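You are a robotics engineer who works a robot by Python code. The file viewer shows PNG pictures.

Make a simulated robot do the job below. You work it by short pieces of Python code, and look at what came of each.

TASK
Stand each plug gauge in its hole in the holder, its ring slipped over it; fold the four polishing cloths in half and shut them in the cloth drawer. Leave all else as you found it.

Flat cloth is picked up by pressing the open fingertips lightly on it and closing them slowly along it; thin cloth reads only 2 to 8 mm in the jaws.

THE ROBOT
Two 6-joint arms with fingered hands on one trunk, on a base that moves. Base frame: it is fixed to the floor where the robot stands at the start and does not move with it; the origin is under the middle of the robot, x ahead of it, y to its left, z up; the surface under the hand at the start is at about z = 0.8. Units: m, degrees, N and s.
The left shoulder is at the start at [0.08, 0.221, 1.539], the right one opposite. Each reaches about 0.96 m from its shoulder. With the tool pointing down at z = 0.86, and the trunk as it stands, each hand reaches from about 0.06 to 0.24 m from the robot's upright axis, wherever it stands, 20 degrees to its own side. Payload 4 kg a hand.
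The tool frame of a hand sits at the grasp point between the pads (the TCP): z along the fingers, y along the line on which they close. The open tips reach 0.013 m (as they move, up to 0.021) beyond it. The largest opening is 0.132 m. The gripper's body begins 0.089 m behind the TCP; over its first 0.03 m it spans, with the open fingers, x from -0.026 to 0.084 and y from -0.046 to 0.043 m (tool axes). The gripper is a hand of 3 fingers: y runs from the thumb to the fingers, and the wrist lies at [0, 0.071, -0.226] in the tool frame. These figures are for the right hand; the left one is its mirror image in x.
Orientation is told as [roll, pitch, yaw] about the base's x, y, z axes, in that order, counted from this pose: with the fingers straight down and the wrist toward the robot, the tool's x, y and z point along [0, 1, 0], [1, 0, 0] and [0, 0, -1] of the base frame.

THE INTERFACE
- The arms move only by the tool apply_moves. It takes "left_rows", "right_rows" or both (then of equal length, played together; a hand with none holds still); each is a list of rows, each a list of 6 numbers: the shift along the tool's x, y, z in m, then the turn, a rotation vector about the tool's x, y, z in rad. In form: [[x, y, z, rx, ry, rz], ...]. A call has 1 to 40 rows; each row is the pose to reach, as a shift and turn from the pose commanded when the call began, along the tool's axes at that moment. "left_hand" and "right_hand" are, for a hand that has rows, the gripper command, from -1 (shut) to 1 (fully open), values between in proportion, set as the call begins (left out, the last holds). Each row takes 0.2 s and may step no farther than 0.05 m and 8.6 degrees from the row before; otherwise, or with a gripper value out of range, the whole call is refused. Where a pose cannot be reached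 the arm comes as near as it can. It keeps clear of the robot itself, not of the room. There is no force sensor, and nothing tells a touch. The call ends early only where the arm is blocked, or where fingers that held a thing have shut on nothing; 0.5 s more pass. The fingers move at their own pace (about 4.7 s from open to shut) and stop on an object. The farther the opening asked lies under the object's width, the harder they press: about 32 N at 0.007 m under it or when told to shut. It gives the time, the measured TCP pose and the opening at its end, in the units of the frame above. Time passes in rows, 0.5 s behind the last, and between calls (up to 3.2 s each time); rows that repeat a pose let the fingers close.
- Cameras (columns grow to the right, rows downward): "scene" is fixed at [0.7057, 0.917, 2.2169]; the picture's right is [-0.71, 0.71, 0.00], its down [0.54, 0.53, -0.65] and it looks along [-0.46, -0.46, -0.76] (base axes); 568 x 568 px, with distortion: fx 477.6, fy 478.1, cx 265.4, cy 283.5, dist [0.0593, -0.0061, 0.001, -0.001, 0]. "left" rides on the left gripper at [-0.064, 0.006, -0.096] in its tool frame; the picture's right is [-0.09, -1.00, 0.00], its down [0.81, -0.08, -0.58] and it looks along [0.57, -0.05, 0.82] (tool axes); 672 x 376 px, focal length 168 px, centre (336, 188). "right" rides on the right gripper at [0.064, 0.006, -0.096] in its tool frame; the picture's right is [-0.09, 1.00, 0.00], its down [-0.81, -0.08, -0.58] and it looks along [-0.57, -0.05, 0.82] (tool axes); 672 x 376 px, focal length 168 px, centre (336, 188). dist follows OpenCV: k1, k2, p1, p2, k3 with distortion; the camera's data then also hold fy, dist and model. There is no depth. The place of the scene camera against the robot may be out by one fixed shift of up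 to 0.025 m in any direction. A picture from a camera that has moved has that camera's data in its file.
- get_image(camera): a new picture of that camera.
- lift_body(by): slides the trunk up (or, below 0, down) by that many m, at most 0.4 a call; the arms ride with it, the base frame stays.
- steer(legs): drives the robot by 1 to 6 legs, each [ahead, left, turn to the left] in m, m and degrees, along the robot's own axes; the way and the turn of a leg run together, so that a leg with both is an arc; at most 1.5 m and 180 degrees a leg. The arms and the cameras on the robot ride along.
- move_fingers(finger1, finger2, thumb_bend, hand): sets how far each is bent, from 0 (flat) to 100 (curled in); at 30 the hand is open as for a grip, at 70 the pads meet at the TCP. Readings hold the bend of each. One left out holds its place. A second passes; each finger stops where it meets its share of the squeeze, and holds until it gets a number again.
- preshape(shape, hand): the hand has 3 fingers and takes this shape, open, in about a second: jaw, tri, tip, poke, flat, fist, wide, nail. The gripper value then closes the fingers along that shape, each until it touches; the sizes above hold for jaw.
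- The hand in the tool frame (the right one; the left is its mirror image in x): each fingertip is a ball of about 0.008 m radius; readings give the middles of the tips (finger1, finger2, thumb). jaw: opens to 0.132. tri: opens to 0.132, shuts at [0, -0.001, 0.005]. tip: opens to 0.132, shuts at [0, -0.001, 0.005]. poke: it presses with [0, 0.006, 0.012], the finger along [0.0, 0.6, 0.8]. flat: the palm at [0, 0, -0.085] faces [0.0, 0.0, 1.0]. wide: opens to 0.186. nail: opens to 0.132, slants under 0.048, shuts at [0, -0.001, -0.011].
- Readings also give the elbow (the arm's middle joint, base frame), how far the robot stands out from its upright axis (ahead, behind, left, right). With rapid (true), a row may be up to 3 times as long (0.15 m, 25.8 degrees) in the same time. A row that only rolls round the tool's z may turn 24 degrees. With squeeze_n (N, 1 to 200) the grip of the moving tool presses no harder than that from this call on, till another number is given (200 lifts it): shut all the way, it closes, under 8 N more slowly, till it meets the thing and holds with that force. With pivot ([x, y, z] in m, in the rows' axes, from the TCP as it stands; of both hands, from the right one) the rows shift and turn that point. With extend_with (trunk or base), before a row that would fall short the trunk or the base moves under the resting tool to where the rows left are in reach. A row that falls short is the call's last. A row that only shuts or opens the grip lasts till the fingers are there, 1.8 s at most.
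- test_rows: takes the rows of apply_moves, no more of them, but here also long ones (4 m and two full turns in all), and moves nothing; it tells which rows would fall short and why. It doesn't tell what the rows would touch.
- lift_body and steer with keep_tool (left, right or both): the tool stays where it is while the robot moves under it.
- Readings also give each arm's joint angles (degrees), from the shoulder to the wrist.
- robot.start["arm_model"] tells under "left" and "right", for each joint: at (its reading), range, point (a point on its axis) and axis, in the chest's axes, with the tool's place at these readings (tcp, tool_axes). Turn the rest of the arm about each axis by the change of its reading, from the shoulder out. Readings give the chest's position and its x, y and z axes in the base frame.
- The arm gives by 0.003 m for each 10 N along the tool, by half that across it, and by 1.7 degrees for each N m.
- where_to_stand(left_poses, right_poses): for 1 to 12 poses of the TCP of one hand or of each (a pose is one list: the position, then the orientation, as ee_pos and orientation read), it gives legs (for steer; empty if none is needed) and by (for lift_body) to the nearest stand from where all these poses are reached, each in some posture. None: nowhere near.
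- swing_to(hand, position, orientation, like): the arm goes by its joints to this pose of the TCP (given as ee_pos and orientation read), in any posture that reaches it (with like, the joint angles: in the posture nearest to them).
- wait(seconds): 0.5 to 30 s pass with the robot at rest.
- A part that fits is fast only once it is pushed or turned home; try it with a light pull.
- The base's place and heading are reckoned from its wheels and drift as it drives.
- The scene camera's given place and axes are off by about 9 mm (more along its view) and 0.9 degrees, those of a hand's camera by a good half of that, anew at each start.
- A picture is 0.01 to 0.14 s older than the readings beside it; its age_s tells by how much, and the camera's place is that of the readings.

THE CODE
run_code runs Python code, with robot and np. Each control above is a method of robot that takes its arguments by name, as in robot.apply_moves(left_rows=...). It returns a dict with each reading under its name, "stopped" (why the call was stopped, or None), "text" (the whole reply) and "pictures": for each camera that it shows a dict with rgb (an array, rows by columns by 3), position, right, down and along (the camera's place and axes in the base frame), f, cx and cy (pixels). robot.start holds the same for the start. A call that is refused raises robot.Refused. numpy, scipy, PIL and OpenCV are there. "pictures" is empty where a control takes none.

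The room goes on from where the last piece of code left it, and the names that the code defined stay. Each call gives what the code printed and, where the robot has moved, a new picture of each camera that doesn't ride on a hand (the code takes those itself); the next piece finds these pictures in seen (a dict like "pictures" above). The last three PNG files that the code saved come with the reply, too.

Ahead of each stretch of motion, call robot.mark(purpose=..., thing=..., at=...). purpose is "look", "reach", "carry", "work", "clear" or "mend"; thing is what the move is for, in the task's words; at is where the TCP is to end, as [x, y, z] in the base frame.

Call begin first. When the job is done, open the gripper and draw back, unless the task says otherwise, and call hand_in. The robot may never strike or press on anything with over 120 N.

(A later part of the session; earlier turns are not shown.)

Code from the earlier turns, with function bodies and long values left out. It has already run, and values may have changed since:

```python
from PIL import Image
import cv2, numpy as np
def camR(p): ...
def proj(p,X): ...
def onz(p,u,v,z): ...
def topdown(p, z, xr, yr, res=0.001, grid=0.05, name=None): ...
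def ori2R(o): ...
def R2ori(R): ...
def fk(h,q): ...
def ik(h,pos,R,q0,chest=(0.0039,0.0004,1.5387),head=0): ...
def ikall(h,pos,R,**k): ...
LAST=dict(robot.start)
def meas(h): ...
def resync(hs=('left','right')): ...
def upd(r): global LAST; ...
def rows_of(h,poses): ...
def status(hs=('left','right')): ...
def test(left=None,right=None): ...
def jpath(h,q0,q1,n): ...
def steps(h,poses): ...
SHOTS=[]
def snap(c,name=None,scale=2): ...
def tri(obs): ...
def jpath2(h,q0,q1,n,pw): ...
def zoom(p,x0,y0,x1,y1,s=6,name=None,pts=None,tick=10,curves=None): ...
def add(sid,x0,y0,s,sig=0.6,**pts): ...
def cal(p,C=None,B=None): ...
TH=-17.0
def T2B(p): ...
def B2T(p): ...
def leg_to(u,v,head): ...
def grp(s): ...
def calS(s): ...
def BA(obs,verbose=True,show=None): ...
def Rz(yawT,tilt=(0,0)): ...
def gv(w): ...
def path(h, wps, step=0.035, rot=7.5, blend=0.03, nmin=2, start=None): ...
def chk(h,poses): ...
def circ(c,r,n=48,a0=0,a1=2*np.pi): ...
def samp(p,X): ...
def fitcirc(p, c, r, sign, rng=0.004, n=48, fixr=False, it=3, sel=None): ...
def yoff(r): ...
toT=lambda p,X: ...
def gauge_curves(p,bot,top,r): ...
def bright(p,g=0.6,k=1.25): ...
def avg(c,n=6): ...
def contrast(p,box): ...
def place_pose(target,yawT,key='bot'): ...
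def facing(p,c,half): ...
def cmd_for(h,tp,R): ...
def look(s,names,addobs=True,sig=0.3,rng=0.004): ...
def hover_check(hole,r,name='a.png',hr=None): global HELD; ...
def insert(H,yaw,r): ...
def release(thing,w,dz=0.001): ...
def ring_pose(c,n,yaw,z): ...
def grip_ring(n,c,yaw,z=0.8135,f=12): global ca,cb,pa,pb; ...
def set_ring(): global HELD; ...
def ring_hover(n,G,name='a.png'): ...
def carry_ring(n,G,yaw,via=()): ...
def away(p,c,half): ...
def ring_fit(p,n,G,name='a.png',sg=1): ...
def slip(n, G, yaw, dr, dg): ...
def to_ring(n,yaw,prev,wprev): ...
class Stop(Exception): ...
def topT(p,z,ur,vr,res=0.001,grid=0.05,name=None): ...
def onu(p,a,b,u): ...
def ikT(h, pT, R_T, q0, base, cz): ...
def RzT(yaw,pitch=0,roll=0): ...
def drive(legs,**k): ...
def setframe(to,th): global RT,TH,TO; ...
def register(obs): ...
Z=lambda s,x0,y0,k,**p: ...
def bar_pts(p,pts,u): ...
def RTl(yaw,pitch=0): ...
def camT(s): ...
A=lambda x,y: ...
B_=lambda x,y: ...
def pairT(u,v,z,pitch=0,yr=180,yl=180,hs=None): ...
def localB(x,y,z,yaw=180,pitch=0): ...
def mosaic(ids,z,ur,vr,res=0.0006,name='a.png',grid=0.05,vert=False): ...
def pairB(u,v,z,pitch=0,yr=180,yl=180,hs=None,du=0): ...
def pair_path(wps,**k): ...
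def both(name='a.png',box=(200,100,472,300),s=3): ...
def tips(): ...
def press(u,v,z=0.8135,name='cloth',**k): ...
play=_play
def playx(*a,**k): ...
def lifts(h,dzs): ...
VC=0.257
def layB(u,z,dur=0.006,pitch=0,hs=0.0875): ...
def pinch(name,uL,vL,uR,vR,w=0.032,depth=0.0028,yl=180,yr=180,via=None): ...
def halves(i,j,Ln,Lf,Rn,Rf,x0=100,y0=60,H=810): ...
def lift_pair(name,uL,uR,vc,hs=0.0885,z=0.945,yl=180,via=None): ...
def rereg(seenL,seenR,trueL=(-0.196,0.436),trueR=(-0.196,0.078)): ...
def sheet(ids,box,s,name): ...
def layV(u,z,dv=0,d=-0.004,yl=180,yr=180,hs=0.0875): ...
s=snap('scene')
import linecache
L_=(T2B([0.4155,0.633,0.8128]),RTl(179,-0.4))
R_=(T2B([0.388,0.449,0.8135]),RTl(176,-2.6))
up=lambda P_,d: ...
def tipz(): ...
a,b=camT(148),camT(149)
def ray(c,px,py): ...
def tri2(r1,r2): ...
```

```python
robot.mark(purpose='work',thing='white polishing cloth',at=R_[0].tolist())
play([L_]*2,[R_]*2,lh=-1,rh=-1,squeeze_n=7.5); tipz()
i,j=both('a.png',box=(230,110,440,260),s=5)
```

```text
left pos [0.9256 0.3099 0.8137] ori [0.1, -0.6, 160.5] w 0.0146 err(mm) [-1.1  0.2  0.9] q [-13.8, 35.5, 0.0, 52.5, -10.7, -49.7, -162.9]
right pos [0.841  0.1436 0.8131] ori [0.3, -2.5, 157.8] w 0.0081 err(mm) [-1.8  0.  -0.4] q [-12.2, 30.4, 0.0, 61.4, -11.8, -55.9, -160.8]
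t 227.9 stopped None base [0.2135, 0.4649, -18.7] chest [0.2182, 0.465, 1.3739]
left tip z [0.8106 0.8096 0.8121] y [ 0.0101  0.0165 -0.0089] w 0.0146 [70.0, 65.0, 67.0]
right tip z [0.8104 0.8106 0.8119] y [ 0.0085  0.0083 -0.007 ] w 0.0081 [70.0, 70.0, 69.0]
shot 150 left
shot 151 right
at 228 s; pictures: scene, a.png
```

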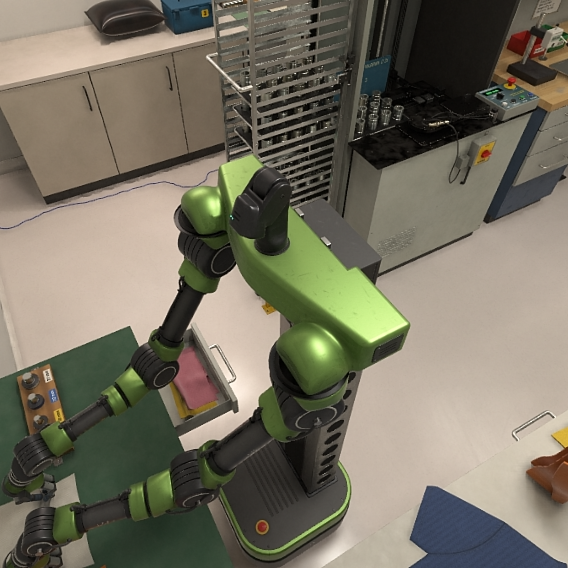

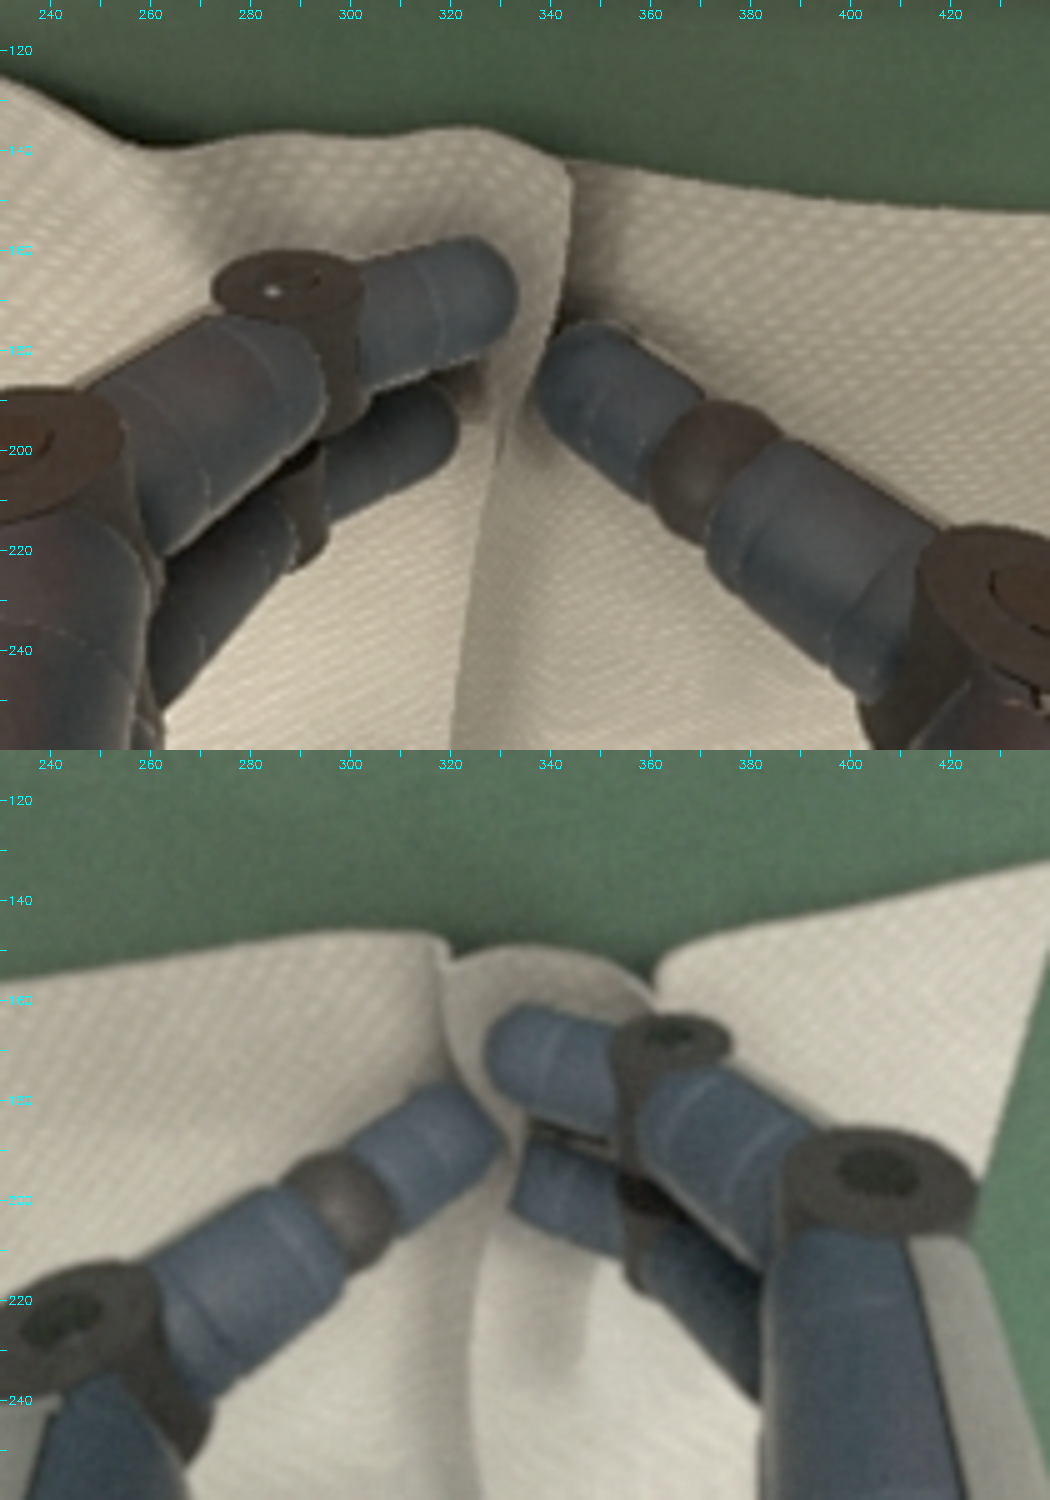

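```python
dz=(0,0,0,0,0.003,0.009,0.018,0.03,0.04)
play(lifts('left',dz),lifts('right',dz),lh=-1,rh=-1,squeeze_n=18); tipz()
i,j=both('a.png',box=(100,60,572,330),s=3)
```

```text
left pos [0.9262 0.3096 0.8509] ori [0.0, -0.3, 160.6] w 0.0062 err(mm) [-0.5 -0.1 -1.9] q [-13.9, 34.6, 0.0, 60.5, -10.0, -56.4, -164.2]
right pos [0.8412 0.1434 0.8527] ori [0.3, -2.5, 157.8] w 0.0056 err(mm) [-1.6 -0.2 -0.8] q [-12.2, 30.1, 0.0, 68.7, -11.0, -62.7, -162.4]
t 230.2 stopped None base [0.2135, 0.4649, -18.7] chest [0.2197, 0.4646, 1.3739]
left tip z [0.8477 0.8475 0.8502] y [ 0.0081  0.0083 -0.005 ] w 0.0062 [71.0, 71.0, 77.0]
right tip z [0.8488 0.8497 0.8513] y [ 0.0071  0.0066 -0.005 ] w 0.0056 [71.0, 71.0, 76.0]
shot 152 left
shot 153 right
at 230 s; pictures: scene, a.png
```

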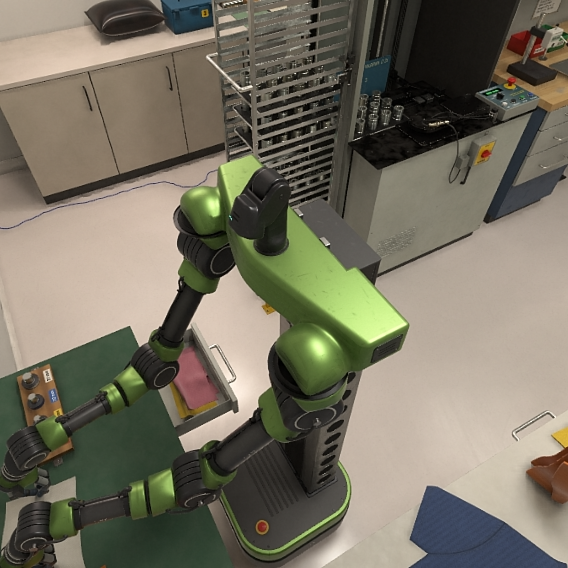

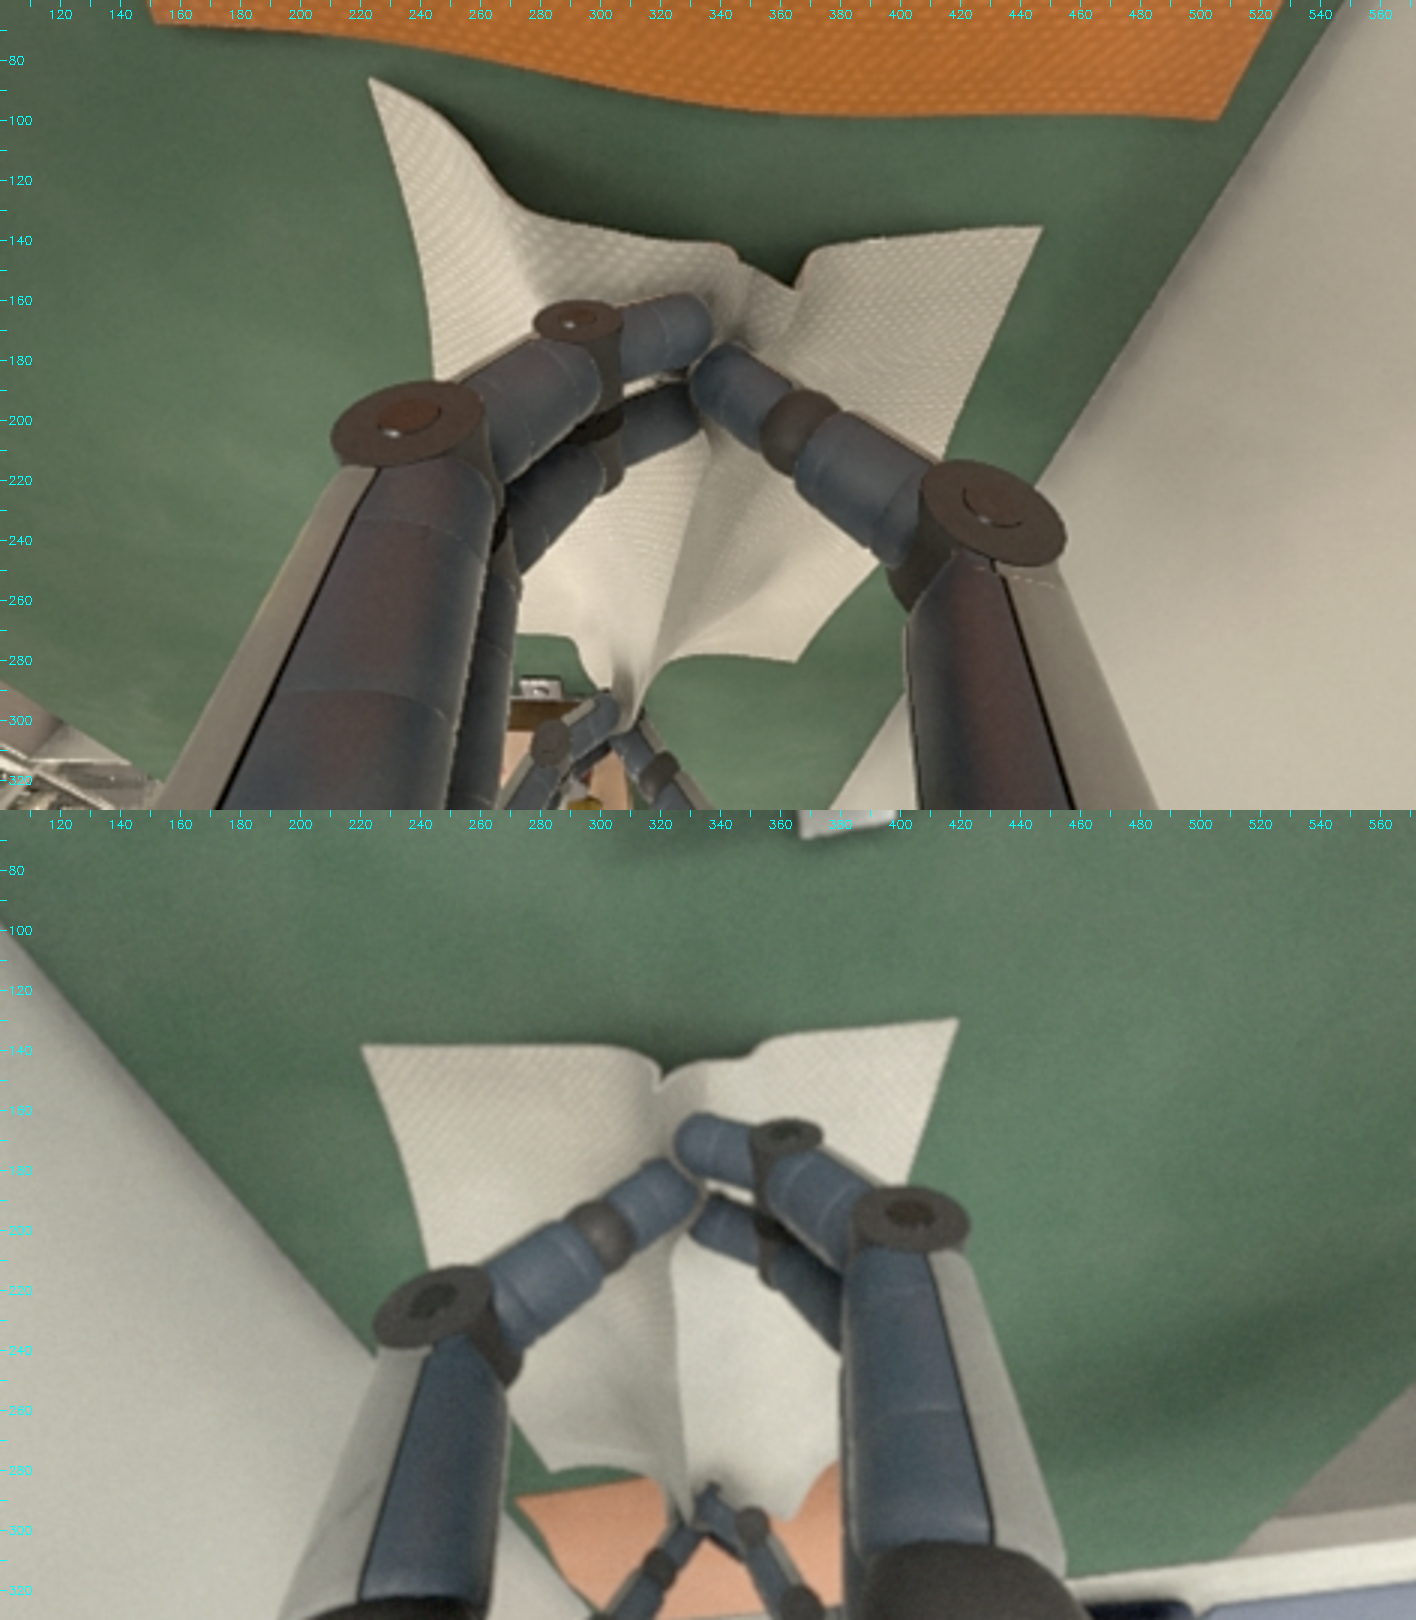

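```python
hs=0.093
def pairW(u,vc,z,d=0,hs=0.093,yl=180,yr=180,pitch=0): return {'left':(T2B([u,vc+hs,z]),RTl(yl,pitch)),'right':(T2B([u+d,vc-hs,z]),RTl(yr,pitch))}
wps=[pairW(0.405,0.541,0.90,-0.015,yr=178),pairW(0.36,0.543,0.955,-0.004),pairW(0.16,0.555,0.96)]
robot.mark(purpose='work',thing='white polishing cloth',at=wps[-1]['right'][0].tolist())
pl,pr=pair_path(wps,step=0.024,blend=0.035); test(pl,pr)
```

```text
every row is in reach
left fingertips at the last pose, as now bent (base frame): [[0.684, 0.419, 0.954], [0.677, 0.396, 0.954], [0.693, 0.403, 0.956]]
right fingertips at the last pose, as now bent (base frame): [[0.618, 0.218, 0.956], [0.626, 0.241, 0.956], [0.633, 0.226, 0.958]]
at 230 s; pictures: scene
```

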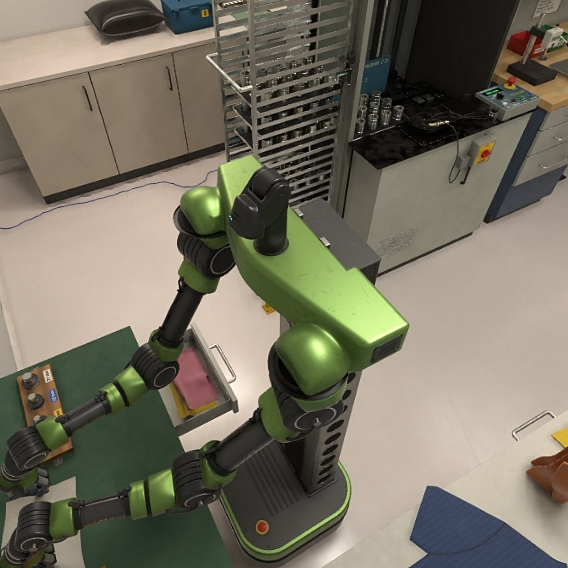

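```python
bT=B2T(LAST['robot x, y, heading'][:2]+[0]); print(bT)
du=bT[0]+0.605
rev=[(0.04,0.945),(0.015,0.905),(-0.03,0.855),(-0.07,0.81),(-0.10,0.775),(-0.125,0.738)]
wps=[pairW(0.403,0.542,0.90,-0.015,yr=178),pairW(0.385,0.546,0.955,-0.004),pairW(0.04+du,bT[1],0.985)]
pl,pr=pair_path(wps+[pairW(u+du,bT[1],z) for u,z in rev],step=0.03,blend=0.02); print(len(pl)); test(pl,pr)
```

```text
[-0.3104  0.5565  0.    ]
17
every row is in reach
left fingertips at the last pose, as now bent (base frame): [[0.695, 0.417, 0.733], [0.687, 0.394, 0.733], [0.703, 0.401, 0.735]]
right fingertips at the last pose, as now bent (base frame): [[0.628, 0.216, 0.734], [0.636, 0.239, 0.734], [0.643, 0.224, 0.736]]
at 231 s; pictures: scene
```

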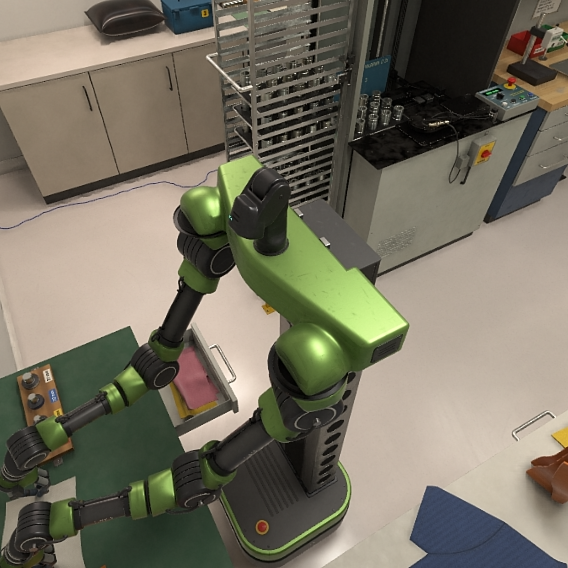

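```python
robot.mark(purpose='work',thing='white polishing cloth',at=wps[-1]['right'][0].tolist())
pl,pr=pair_path(wps,step=0.02,blend=0.03); play(pl,pr); tipz()
i,j=both('a.png',box=(230,70,450,310),s=4)
```

```text
left pos [0.854  0.3512 0.9831] ori [0.2, 0.0, 161.5] w 0.0062 err(mm) [-1.1  0.5 -1.9] q [-14.4, 25.8, 0.0, 97.7, -9.2, -84.3, -167.8]
right pos [0.7948 0.1744 0.9837] ori [0.0, 0.2, 161.7] w 0.0056 err(mm) [-1.9  0.3 -1.3] q [-14.8, 25.9, 0.0, 97.6, -9.3, -84.2, -167.9]
t 233.0 stopped None base [0.2135, 0.4649, -18.7] chest [0.2191, 0.465, 1.374]
left tip z [0.98   0.9797 0.9824] y [ 0.0063  0.0083 -0.005 ] w 0.0062 [71.0, 71.0, 77.0]
right tip z [0.9794 0.9805 0.9825] y [ 0.0071  0.0066 -0.005 ] w 0.0056 [71.0, 71.0, 76.0]
shot 154 left
shot 155 right
at 233 s; pictures: scene, a.png
```

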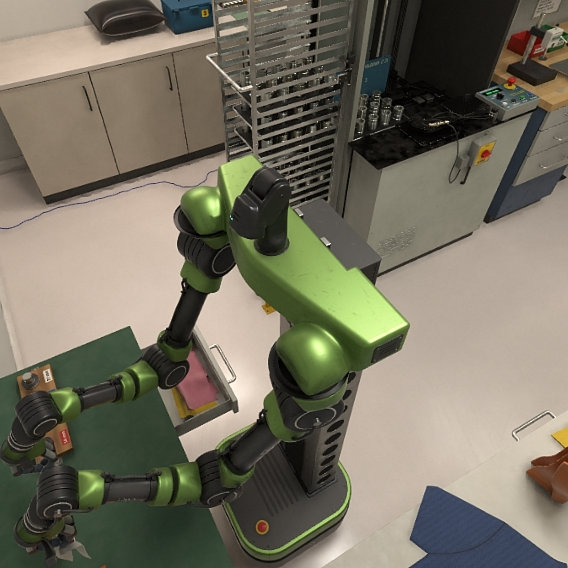

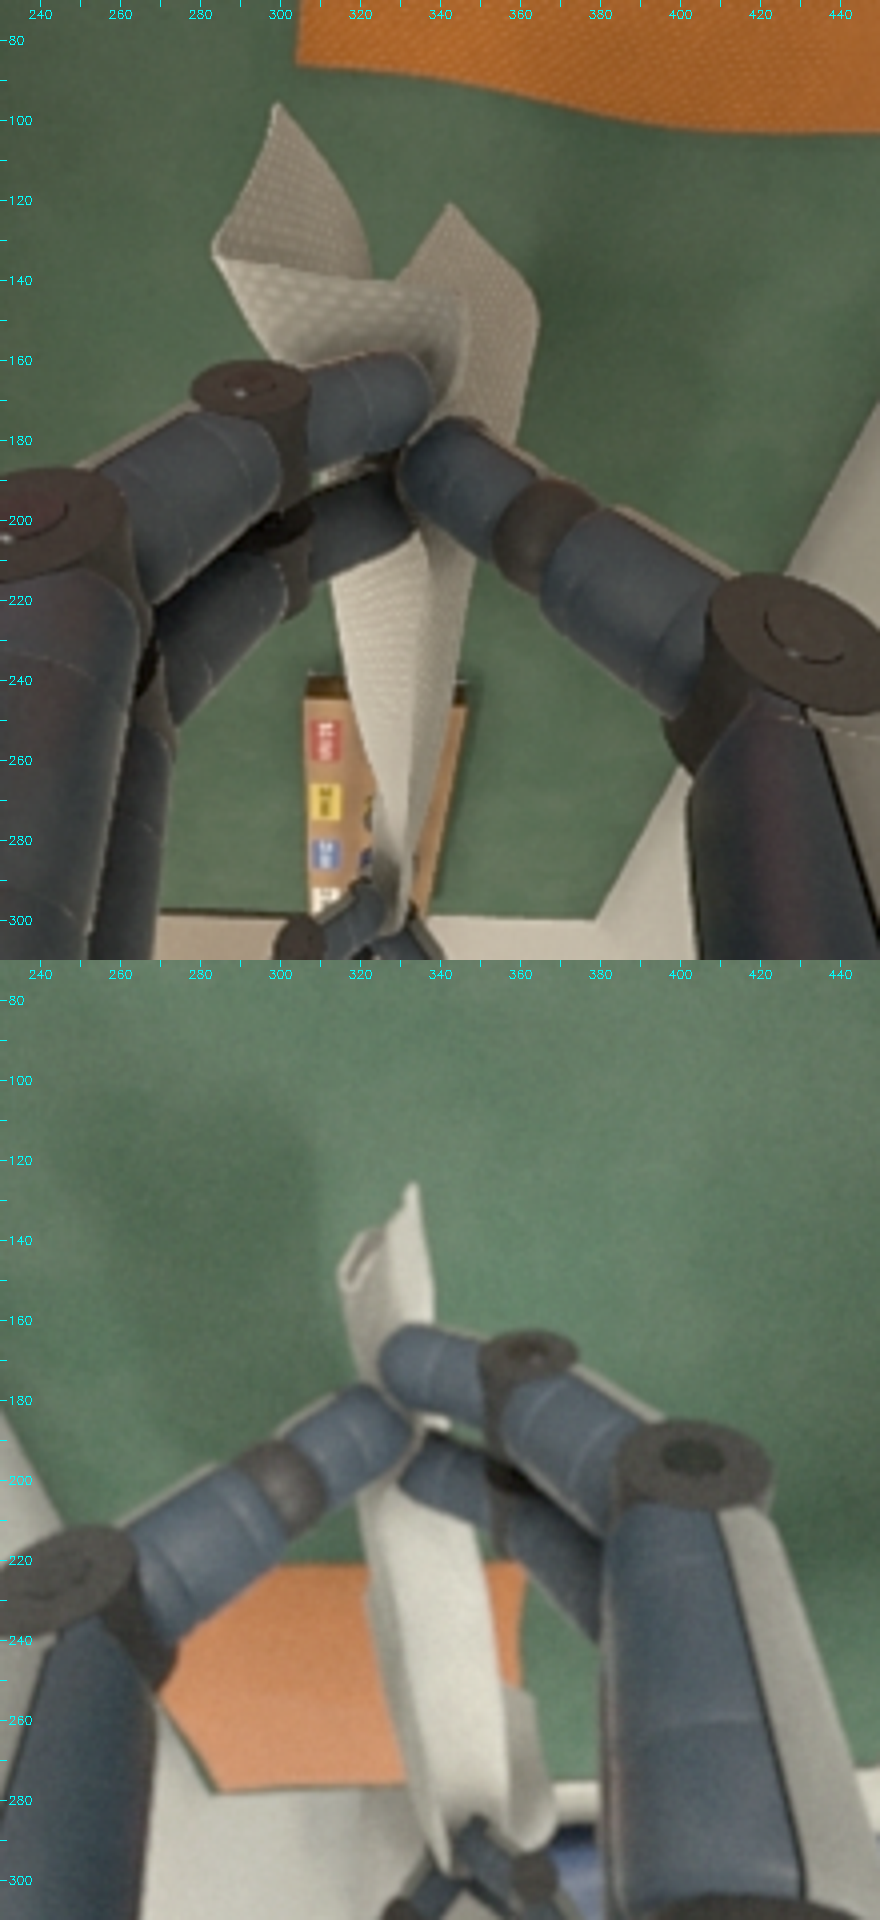

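```python
robot.mark(purpose='carry',thing='white polishing cloth',at=pairW(-0.125,0.257,0.738)['right'][0].tolist())
drive([leg_to(-0.605,0.259,TH)]); tipz()
i,j=both('a.png',box=(130,40,542,320),s=2)
mosaic([i,j],0.767,(-0.3,0.1),(0.03,0.5),0.0007,'b.png')
print(B2T(meas('left')[0]),B2T(meas('right')[0]))
```

```text
left pos [0.4766 0.1624 0.9827] ori [0.2, -0.1, 161.9] w 0.0062 err(mm) [0. 0. 0.] q [-14.4, 25.9, 0.0, 97.6, -9.2, -84.4, -167.8]
right pos [ 0.4186 -0.015   0.9835] ori [0.0, 0.0, 162.1] w 0.0056 err(mm) [0. 0. 0.] q [-14.8, 26.0, 0.0, 97.6, -9.3, -84.3, -167.9]
t 236.4 stopped None base [-0.1625, 0.2704, -18.3] chest [-0.1588, 0.2717, 1.3739]
base T [-0.6063  0.2538  0.    ] -0.005958666665772938
left tip z [0.9796 0.9794 0.982 ] y [ 0.0063  0.0083 -0.005 ] w 0.0062 [71.0, 71.0, 77.0]
right tip z [0.9792 0.9803 0.9823] y [ 0.0071  0.0066 -0.005 ] w 0.0056 [71.0, 71.0, 76.0]
shot 156 left
shot 157 right
[0.0344 0.3519 0.9827] [0.035  0.1653 0.9835]
at 237 s; pictures: scene, a.png, b.png
```

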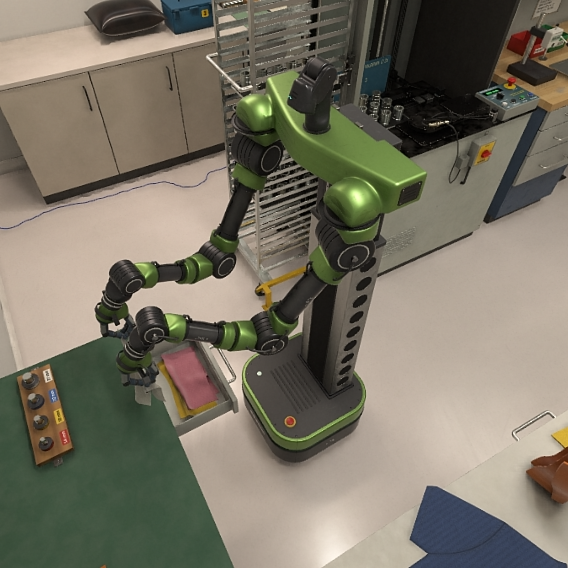

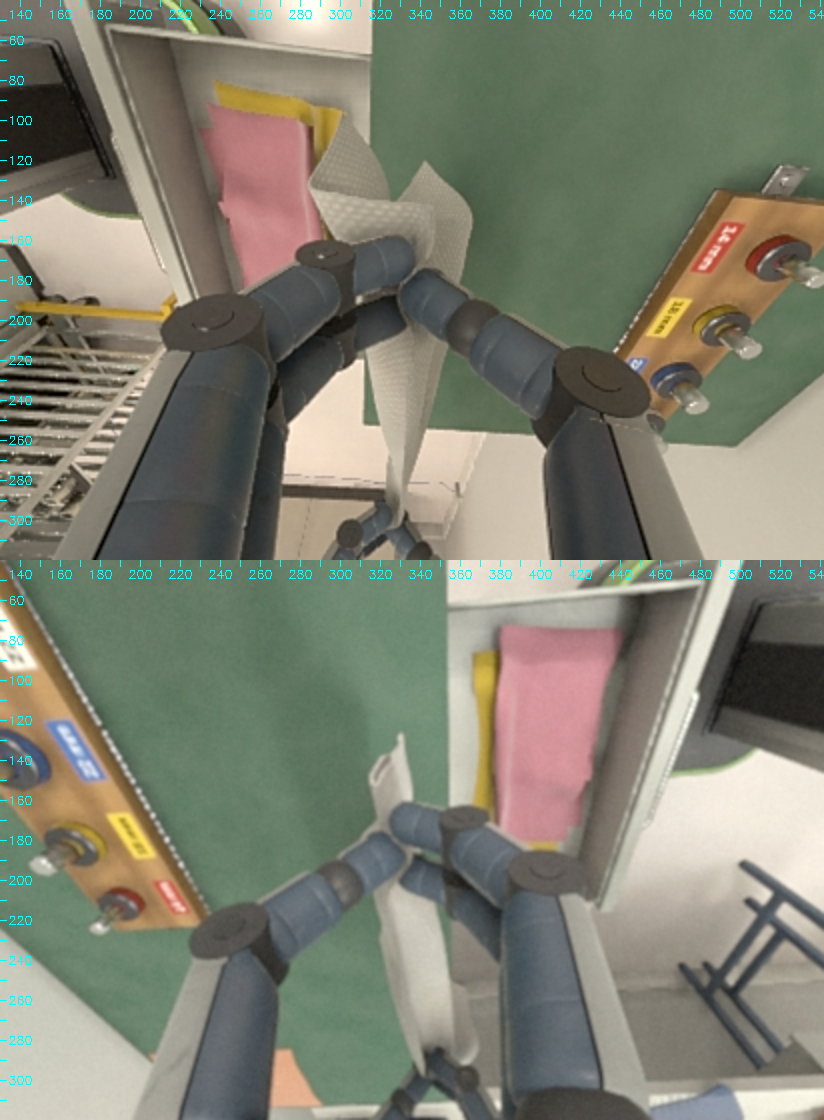

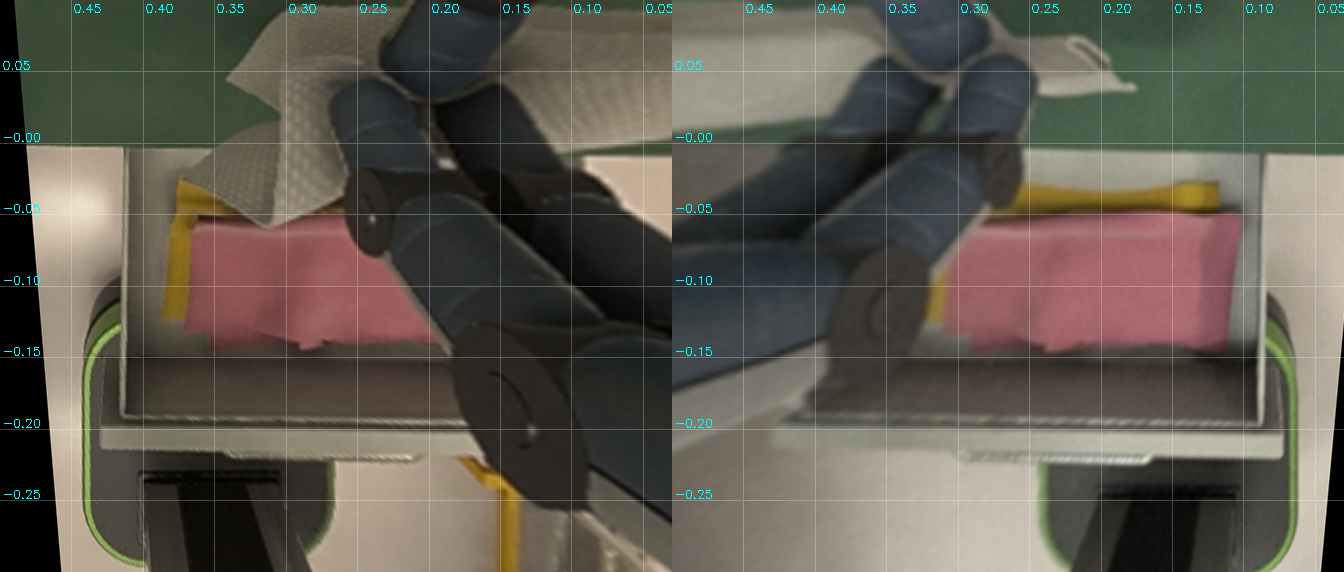

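```python
rereg((-0.198,0.430),(-0.202,0.073))
print(B2T(meas('left')[0]),B2T(meas('right')[0]))
wps=[pairW(u,VC,z) for u,z in[(0.125,0.95),(0.065,0.915),(0.012,0.872),(-0.03,0.83)]]
pl,pr=pair_path(wps,step=0.02,blend=0.025); test(pl,pr); play(pl,pr); tipz()
i,j=both('a.png',box=(170,60,510,310),s=3)
```

```text
frame [ 0.3245 -0.1661  0.    ] -18.935983989338787
[0.0372 0.36   0.9827] [0.0399 0.1734 0.9835]
every row is in reach
left fingertips at the last pose, as now bent (base frame): [[0.407, 0.188, 0.827], [0.398, 0.166, 0.827], [0.414, 0.173, 0.829]]
right fingertips at the last pose, as now bent (base frame): [[0.338, -0.01, 0.827], [0.346, 0.012, 0.827], [0.354, -0.003, 0.829]]
left pos [0.4096 0.1746 0.83  ] ori [-0.1, 0.1, 160.9] w 0.0062 err(mm) [-0.1 -0.1  0. ] q [-17.7, 9.8, 0.0, 94.2, -11.9, -65.5, -162.1]
right pos [ 0.3498 -0.0008  0.8301] ori [-0.2, 0.3, 161.1] w 0.0056 err(mm) [0.4 0.4 0.1] q [-16.2, 8.8, 0.0, 95.4, -11.8, -65.5, -162.0]
t 241.2 stopped None base [-0.1625, 0.2704, -18.3] chest [-0.1602, 0.2717, 1.374]
left tip z [0.8269 0.8266 0.8293] y [ 0.0063  0.0083 -0.005 ] w 0.0062 [71.0, 71.0, 77.0]
right tip z [0.8257 0.8269 0.8289] y [ 0.0071  0.0066 -0.005 ] w 0.0056 [71.0, 71.0, 76.0]
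shot 158 left
shot 159 right
at 241 s; pictures: scene, a.png
```

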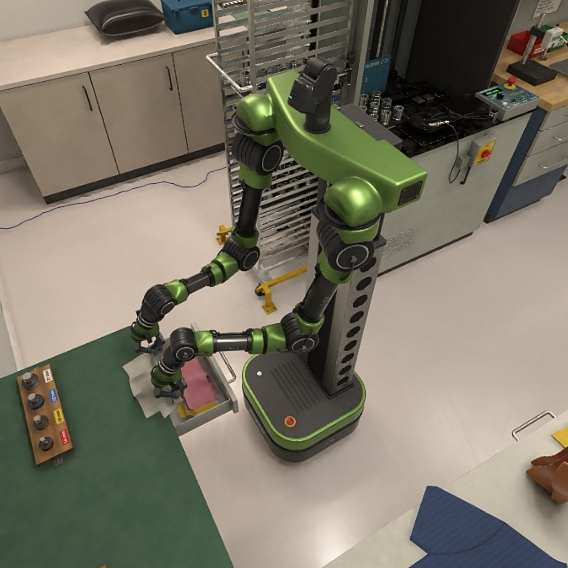

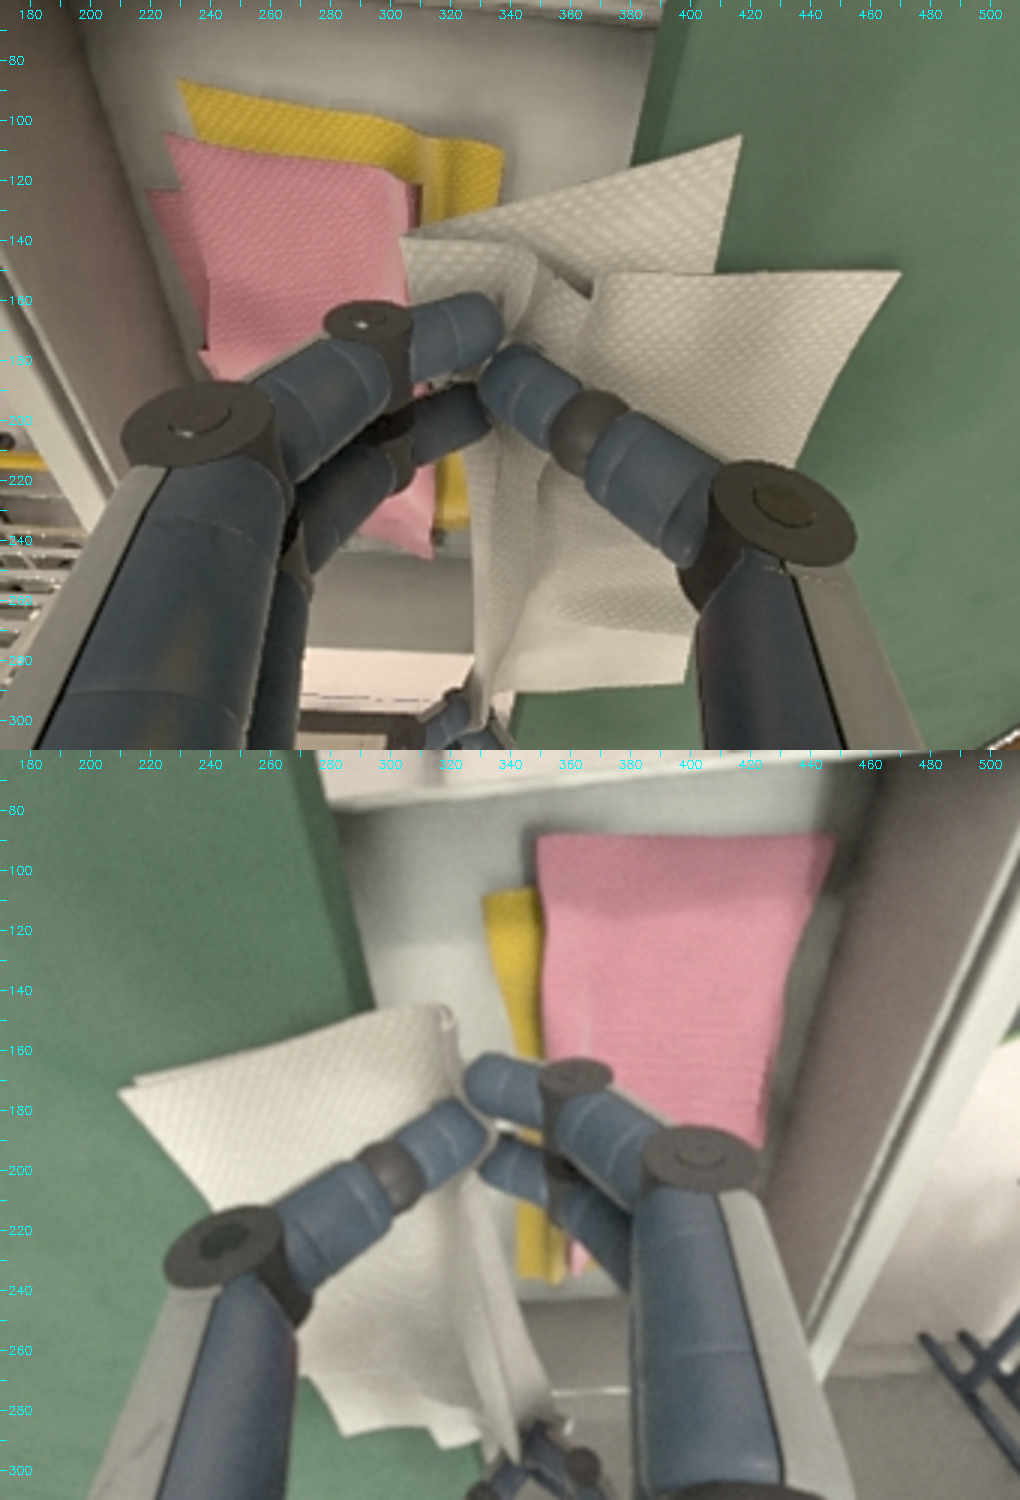

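```python
a,b=camT(158),camT(159)
print('top corner',onz(a,470,151,0.803),tri2(ray(a,470,151),ray(b,284,288)))
print('bottom corner',onz(a,417,106,0.802),tri2(ray(a,417,106),ray(b,317,293)))
print('loop tip',tri2(ray(a,303,139),ray(b,360,284)))
print('right',onz(b,209,174,0.803),onz(b,214,170,0.802))
print(B2T(meas('left')[0]),B2T(meas('right')[0]))
Image.fromarray(np.vstack([zoom(bright(SHOTS[158],1,1),280,95,430,215,7),zoom(bright(SHOTS[159],1,1),260,240,410,320,7)])).save('a.png')
s=snap('scene'); zoom(bright(s,0.9,1.0),110,335,220,435,9,'c.png');
mosaic([158,159],0.803,(-0.1,0.12),(0.08,0.44),0.0005,'b.png')
```

```text
Traceback (most recent call last):
  File "code116", line 2, in <module>
    print('top corner',onz(a,470,151,0.803),tri2(ray(a,470,151),ray(b,284,288)))
                       ~~~^^^^^^^^^^^^^^^^^
  File "code2", line 20, in onz
    d=ray(p,u,v); return p['position']+d*(z-p['position'][2])/d[2]
                                       ~^^~~~~~~~~~~~~~~~~~~~
TypeError: can't multiply sequence by non-int of type 'numpy.float64'
at 241 s; pictures: none, as the robot has not moved
```

```python
import ast
for n in range(1,113):
    src=''.join(linecache.getlines('code%d'%n))
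    try: t=ast.parse(src)
    except: continue
    for nd in t.body:
        if isinstance(nd,ast.FunctionDef) and nd.name=='ray': print(n); print(ast.get_source_segment(src,nd))
ray2=ray
src=''.join(linecache.getlines('code2'))
for nd in ast.parse(src).body:
    if isinstance(nd,ast.FunctionDef) and nd.name=='ray': exec(ast.get_source_segment(src,nd))
a,b=camT(158),camT(159)
print('top corner',onz(a,470,151,0.803),tri2(ray2(a,470,151),ray2(b,284,288)))
print('bottom corner',onz(a,417,106,0.802),tri2(ray2(a,417,106),ray2(b,317,293)))
print('loop tip',tri2(ray2(a,303,139),ray2(b,360,284)))
print('right',onz(b,209,174,0.803),onz(b,214,170,0.802))
print(B2T(meas('left')[0]),B2T(meas('right')[0]))
Image.fromarray(np.vstack([zoom(bright(SHOTS[158],1,1),280,95,430,215,7),zoom(bright(SHOTS[159],1,1),260,240,410,320,7)])).save('a.png')
s=snap('scene'); zoom(bright(s,0.9,1.0),110,335,220,435,9,'c.png');
mosaic([158,159],0.803,(-0.1,0.12),(0.08,0.44),0.0005,'b.png')
```

```text
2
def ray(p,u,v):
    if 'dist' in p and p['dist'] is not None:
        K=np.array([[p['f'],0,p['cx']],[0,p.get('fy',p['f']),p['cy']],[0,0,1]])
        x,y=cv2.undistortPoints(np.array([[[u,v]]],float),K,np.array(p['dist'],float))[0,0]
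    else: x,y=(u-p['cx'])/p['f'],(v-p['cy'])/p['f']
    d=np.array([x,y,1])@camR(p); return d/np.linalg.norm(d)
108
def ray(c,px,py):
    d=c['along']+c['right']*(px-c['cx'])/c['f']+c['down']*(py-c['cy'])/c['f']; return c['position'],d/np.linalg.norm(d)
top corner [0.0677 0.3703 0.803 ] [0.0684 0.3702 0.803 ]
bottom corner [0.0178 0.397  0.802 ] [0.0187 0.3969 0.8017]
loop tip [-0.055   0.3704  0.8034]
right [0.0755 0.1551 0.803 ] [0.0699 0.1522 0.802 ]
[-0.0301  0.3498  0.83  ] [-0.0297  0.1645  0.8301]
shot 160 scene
at 241 s; pictures: a.png, c.png, b.png
```

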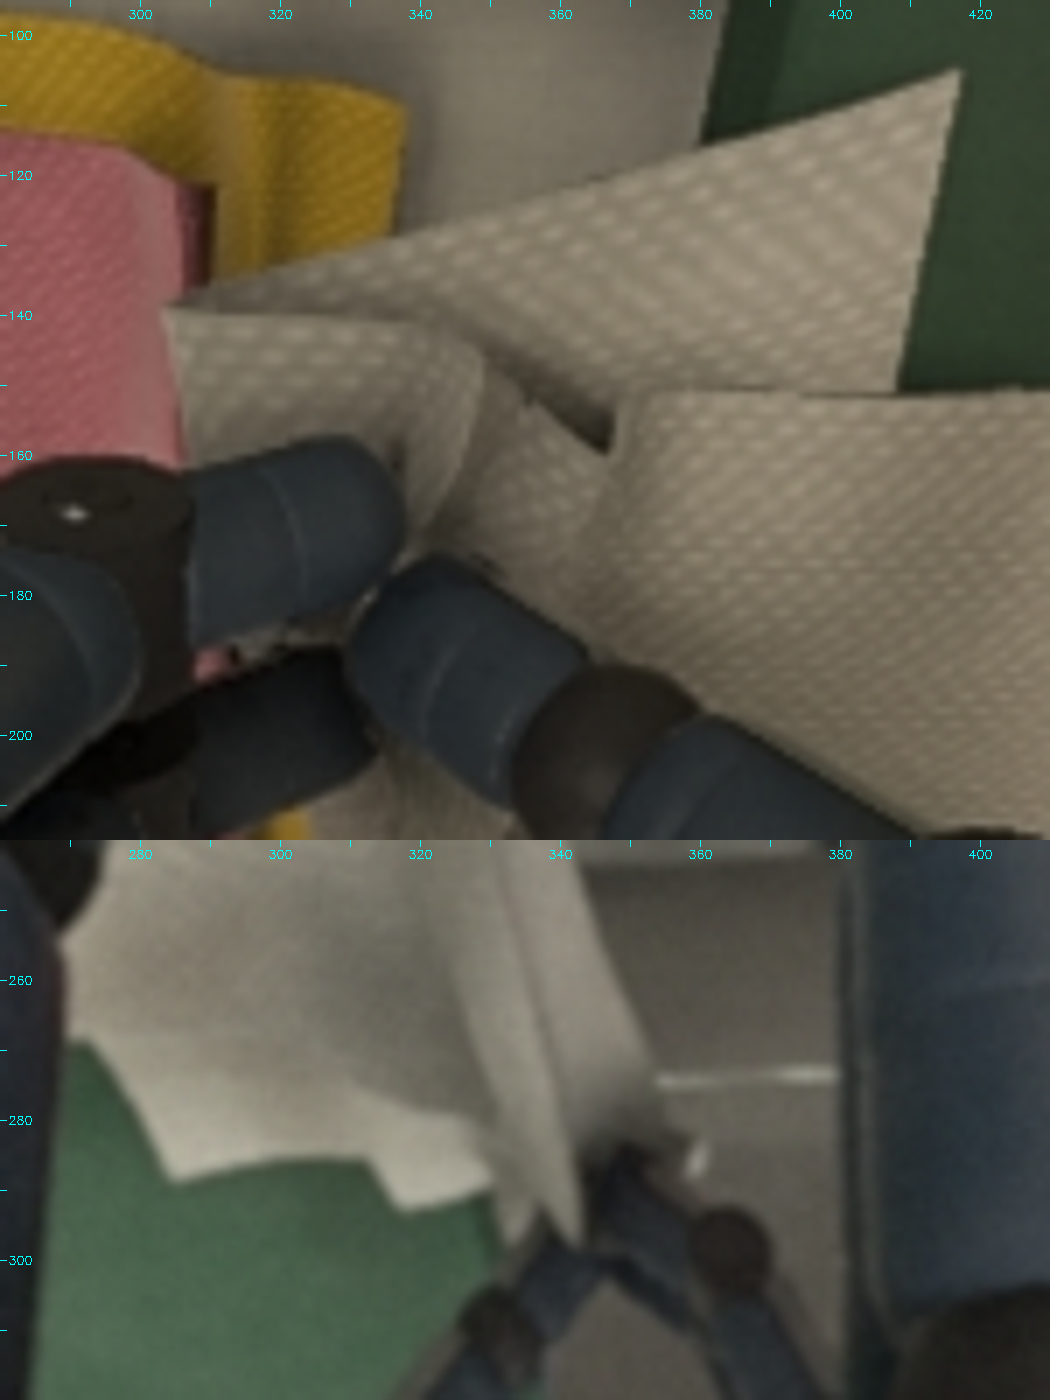

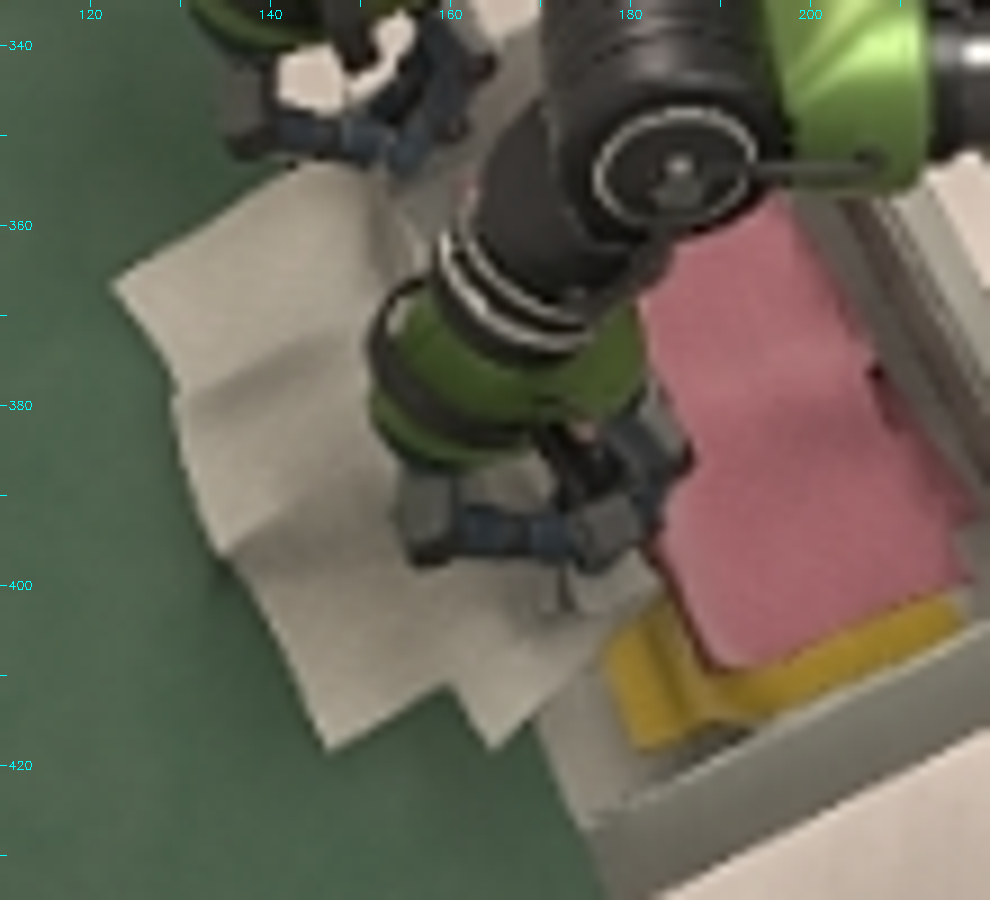

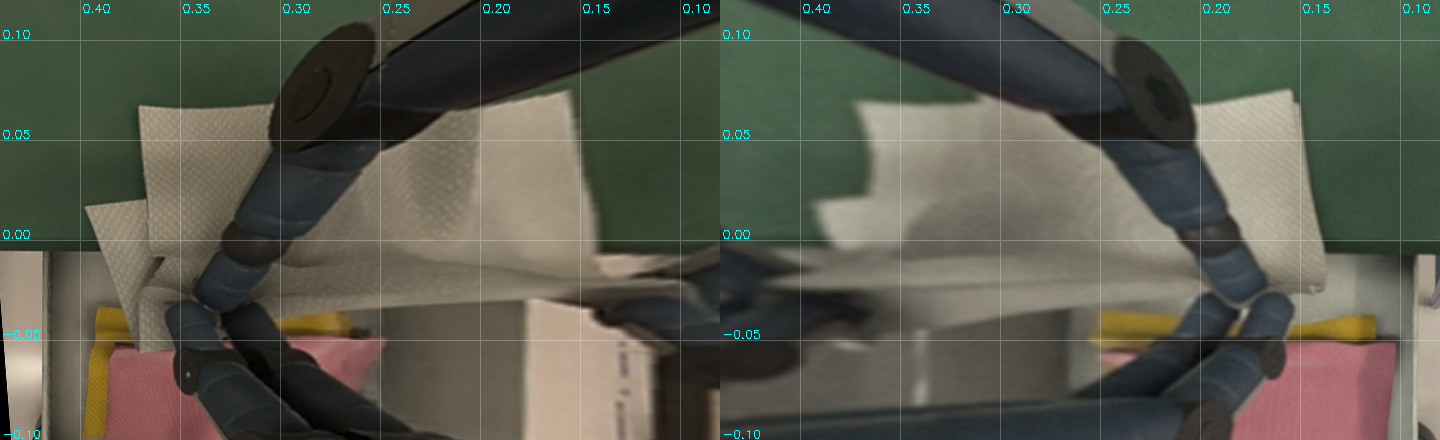

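```python
def epi(a,pa,b,ts):
    o,d=ray2(a,*pa); out=[]
    for z in ts:
        X=o+d*(z-o[2])/d[2]; r=X-b['position']; zz=r@b['along']
        out.append((np.round(X,4).tolist(),round(b['cx']+b['f']*(r@b['right'])/zz,1),round(b['cy']+b['f']*(r@b['down'])/zz,1)))
    return out
for nm,pa in(('ridge end',(348,147)),('notch',(367,159)),('pleat base',(370,151))):
    print(nm); 
    for r in epi(a,pa,b,(0.805,0.812,0.82,0.828)): print('   ',r)
tp,R=meas('left'); print([B2T(tp+R@t) for t in np.array(LAST['left_fingertips'])])
print('--- hanging'); a2,b2=camT(154),camT(155); print(B2T(SHOTS[154]['tp']))
for nm,pa in(('ridge end',(346,144)),('loop tip',(283,134)),('near corner',(299,96)),('far corner',(343,121))):
    print(nm)
    for r in epi(a2,pa,b2,(0.86,0.88,0.90,0.94,0.955,0.97)): print('   ',r)
Image.fromarray(np.vstack([zoom(bright(SHOTS[154],1,1),270,85,400,215,7),zoom(bright(SHOTS[155],1,1),280,200,410,310,7)])).save('a.png')
```

```text
ridge end
    ([-0.0237, 0.3674, 0.805], np.float64(340.8), np.float64(285.3))
    ([-0.0245, 0.3701, 0.812], np.float64(341.6), np.float64(290.8))
    ([-0.0253, 0.3732, 0.82], np.float64(342.5), np.float64(297.4))
    ([-0.0262, 0.3763, 0.828], np.float64(343.4), np.float64(304.3))
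notch
    ([-0.0083, 0.3591, 0.805], np.float64(330.5), np.float64(283.2))
    ([-0.01, 0.3623, 0.812], np.float64(331.7), np.float64(289.0))
    ([-0.012, 0.366, 0.82], np.float64(333.2), np.float64(295.8))
    ([-0.0139, 0.3697, 0.828], np.float64(334.7), np.float64(302.8))
pleat base
    ([-0.0073, 0.3656, 0.805], np.float64(330.3), np.float64(285.3))
    ([-0.0091, 0.3684, 0.812], np.float64(331.6), np.float64(290.8))
    ([-0.0111, 0.3716, 0.82], np.float64(333.0), np.float64(297.4))
    ([-0.0131, 0.3749, 0.828], np.float64(334.6), np.float64(304.3))
[array([-0.0364,  0.3627,  0.8269]), array([-0.0384,  0.3393,  0.8266]), array([-0.0251,  0.3497,  0.8293])]
--- hanging
[0.3329 0.6611 0.9831]
ridge end
    ([0.347, 0.6324, 0.86], np.float64(333.6), np.float64(224.1))
    ([0.3452, 0.6399, 0.88], np.float64(335.0), np.float64(234.8))
    ([0.3433, 0.6474, 0.9], np.float64(336.5), np.float64(246.5))
    ([0.3396, 0.6624, 0.94], np.float64(339.8), np.float64(272.8))
    ([0.3383, 0.668, 0.955], np.float64(341.2), np.float64(283.9))
    ([0.3369, 0.6736, 0.97], np.float64(342.7), np.float64(295.8))
loop tip
    ([0.2656, 0.6395, 0.86], np.float64(375.8), np.float64(223.5))
    ([0.2714, 0.6464, 0.88], np.float64(374.7), np.float64(234.3))
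    ([0.2772, 0.6532, 0.9], np.float64(373.5), np.float64(246.0))
    ([0.2888, 0.6669, 0.94], np.float64(370.8), np.float64(272.4))
    ([0.2931, 0.672, 0.955], np.float64(369.7), np.float64(283.6))
    ([0.2975, 0.6771, 0.97], np.float64(368.5), np.float64(295.5))
near corner
    ([0.2882, 0.684, 0.86], np.float64(364.2), np.float64(239.0))
    ([0.2919, 0.6867, 0.88], np.float64(363.8), np.float64(248.2))
    ([0.2955, 0.6893, 0.9], np.float64(363.4), np.float64(258.2))
    ([0.3029, 0.6947, 0.94], np.float64(362.4), np.float64(281.3))
    ([0.3056, 0.6966, 0.955], np.float64(362.0), np.float64(291.1))
    ([0.3084, 0.6986, 0.97], np.float64(361.5), np.float64(301.8))
far corner
    ([0.3402, 0.6609, 0.86], np.float64(338.5), np.float64(233.5))
    ([0.339, 0.6658, 0.88], np.float64(339.5), np.float64(243.3))
    ([0.3378, 0.6706, 0.9], np.float64(340.7), np.float64(253.9))
    ([0.3354, 0.6802, 0.94], np.float64(343.2), np.float64(278.1))
    ([0.3345, 0.6838, 0.955], np.float64(344.3), np.float64(288.5))
    ([0.3336, 0.6875, 0.97], np.float64(345.5), np.float64(299.6))
at 241 s; pictures: a.png
```

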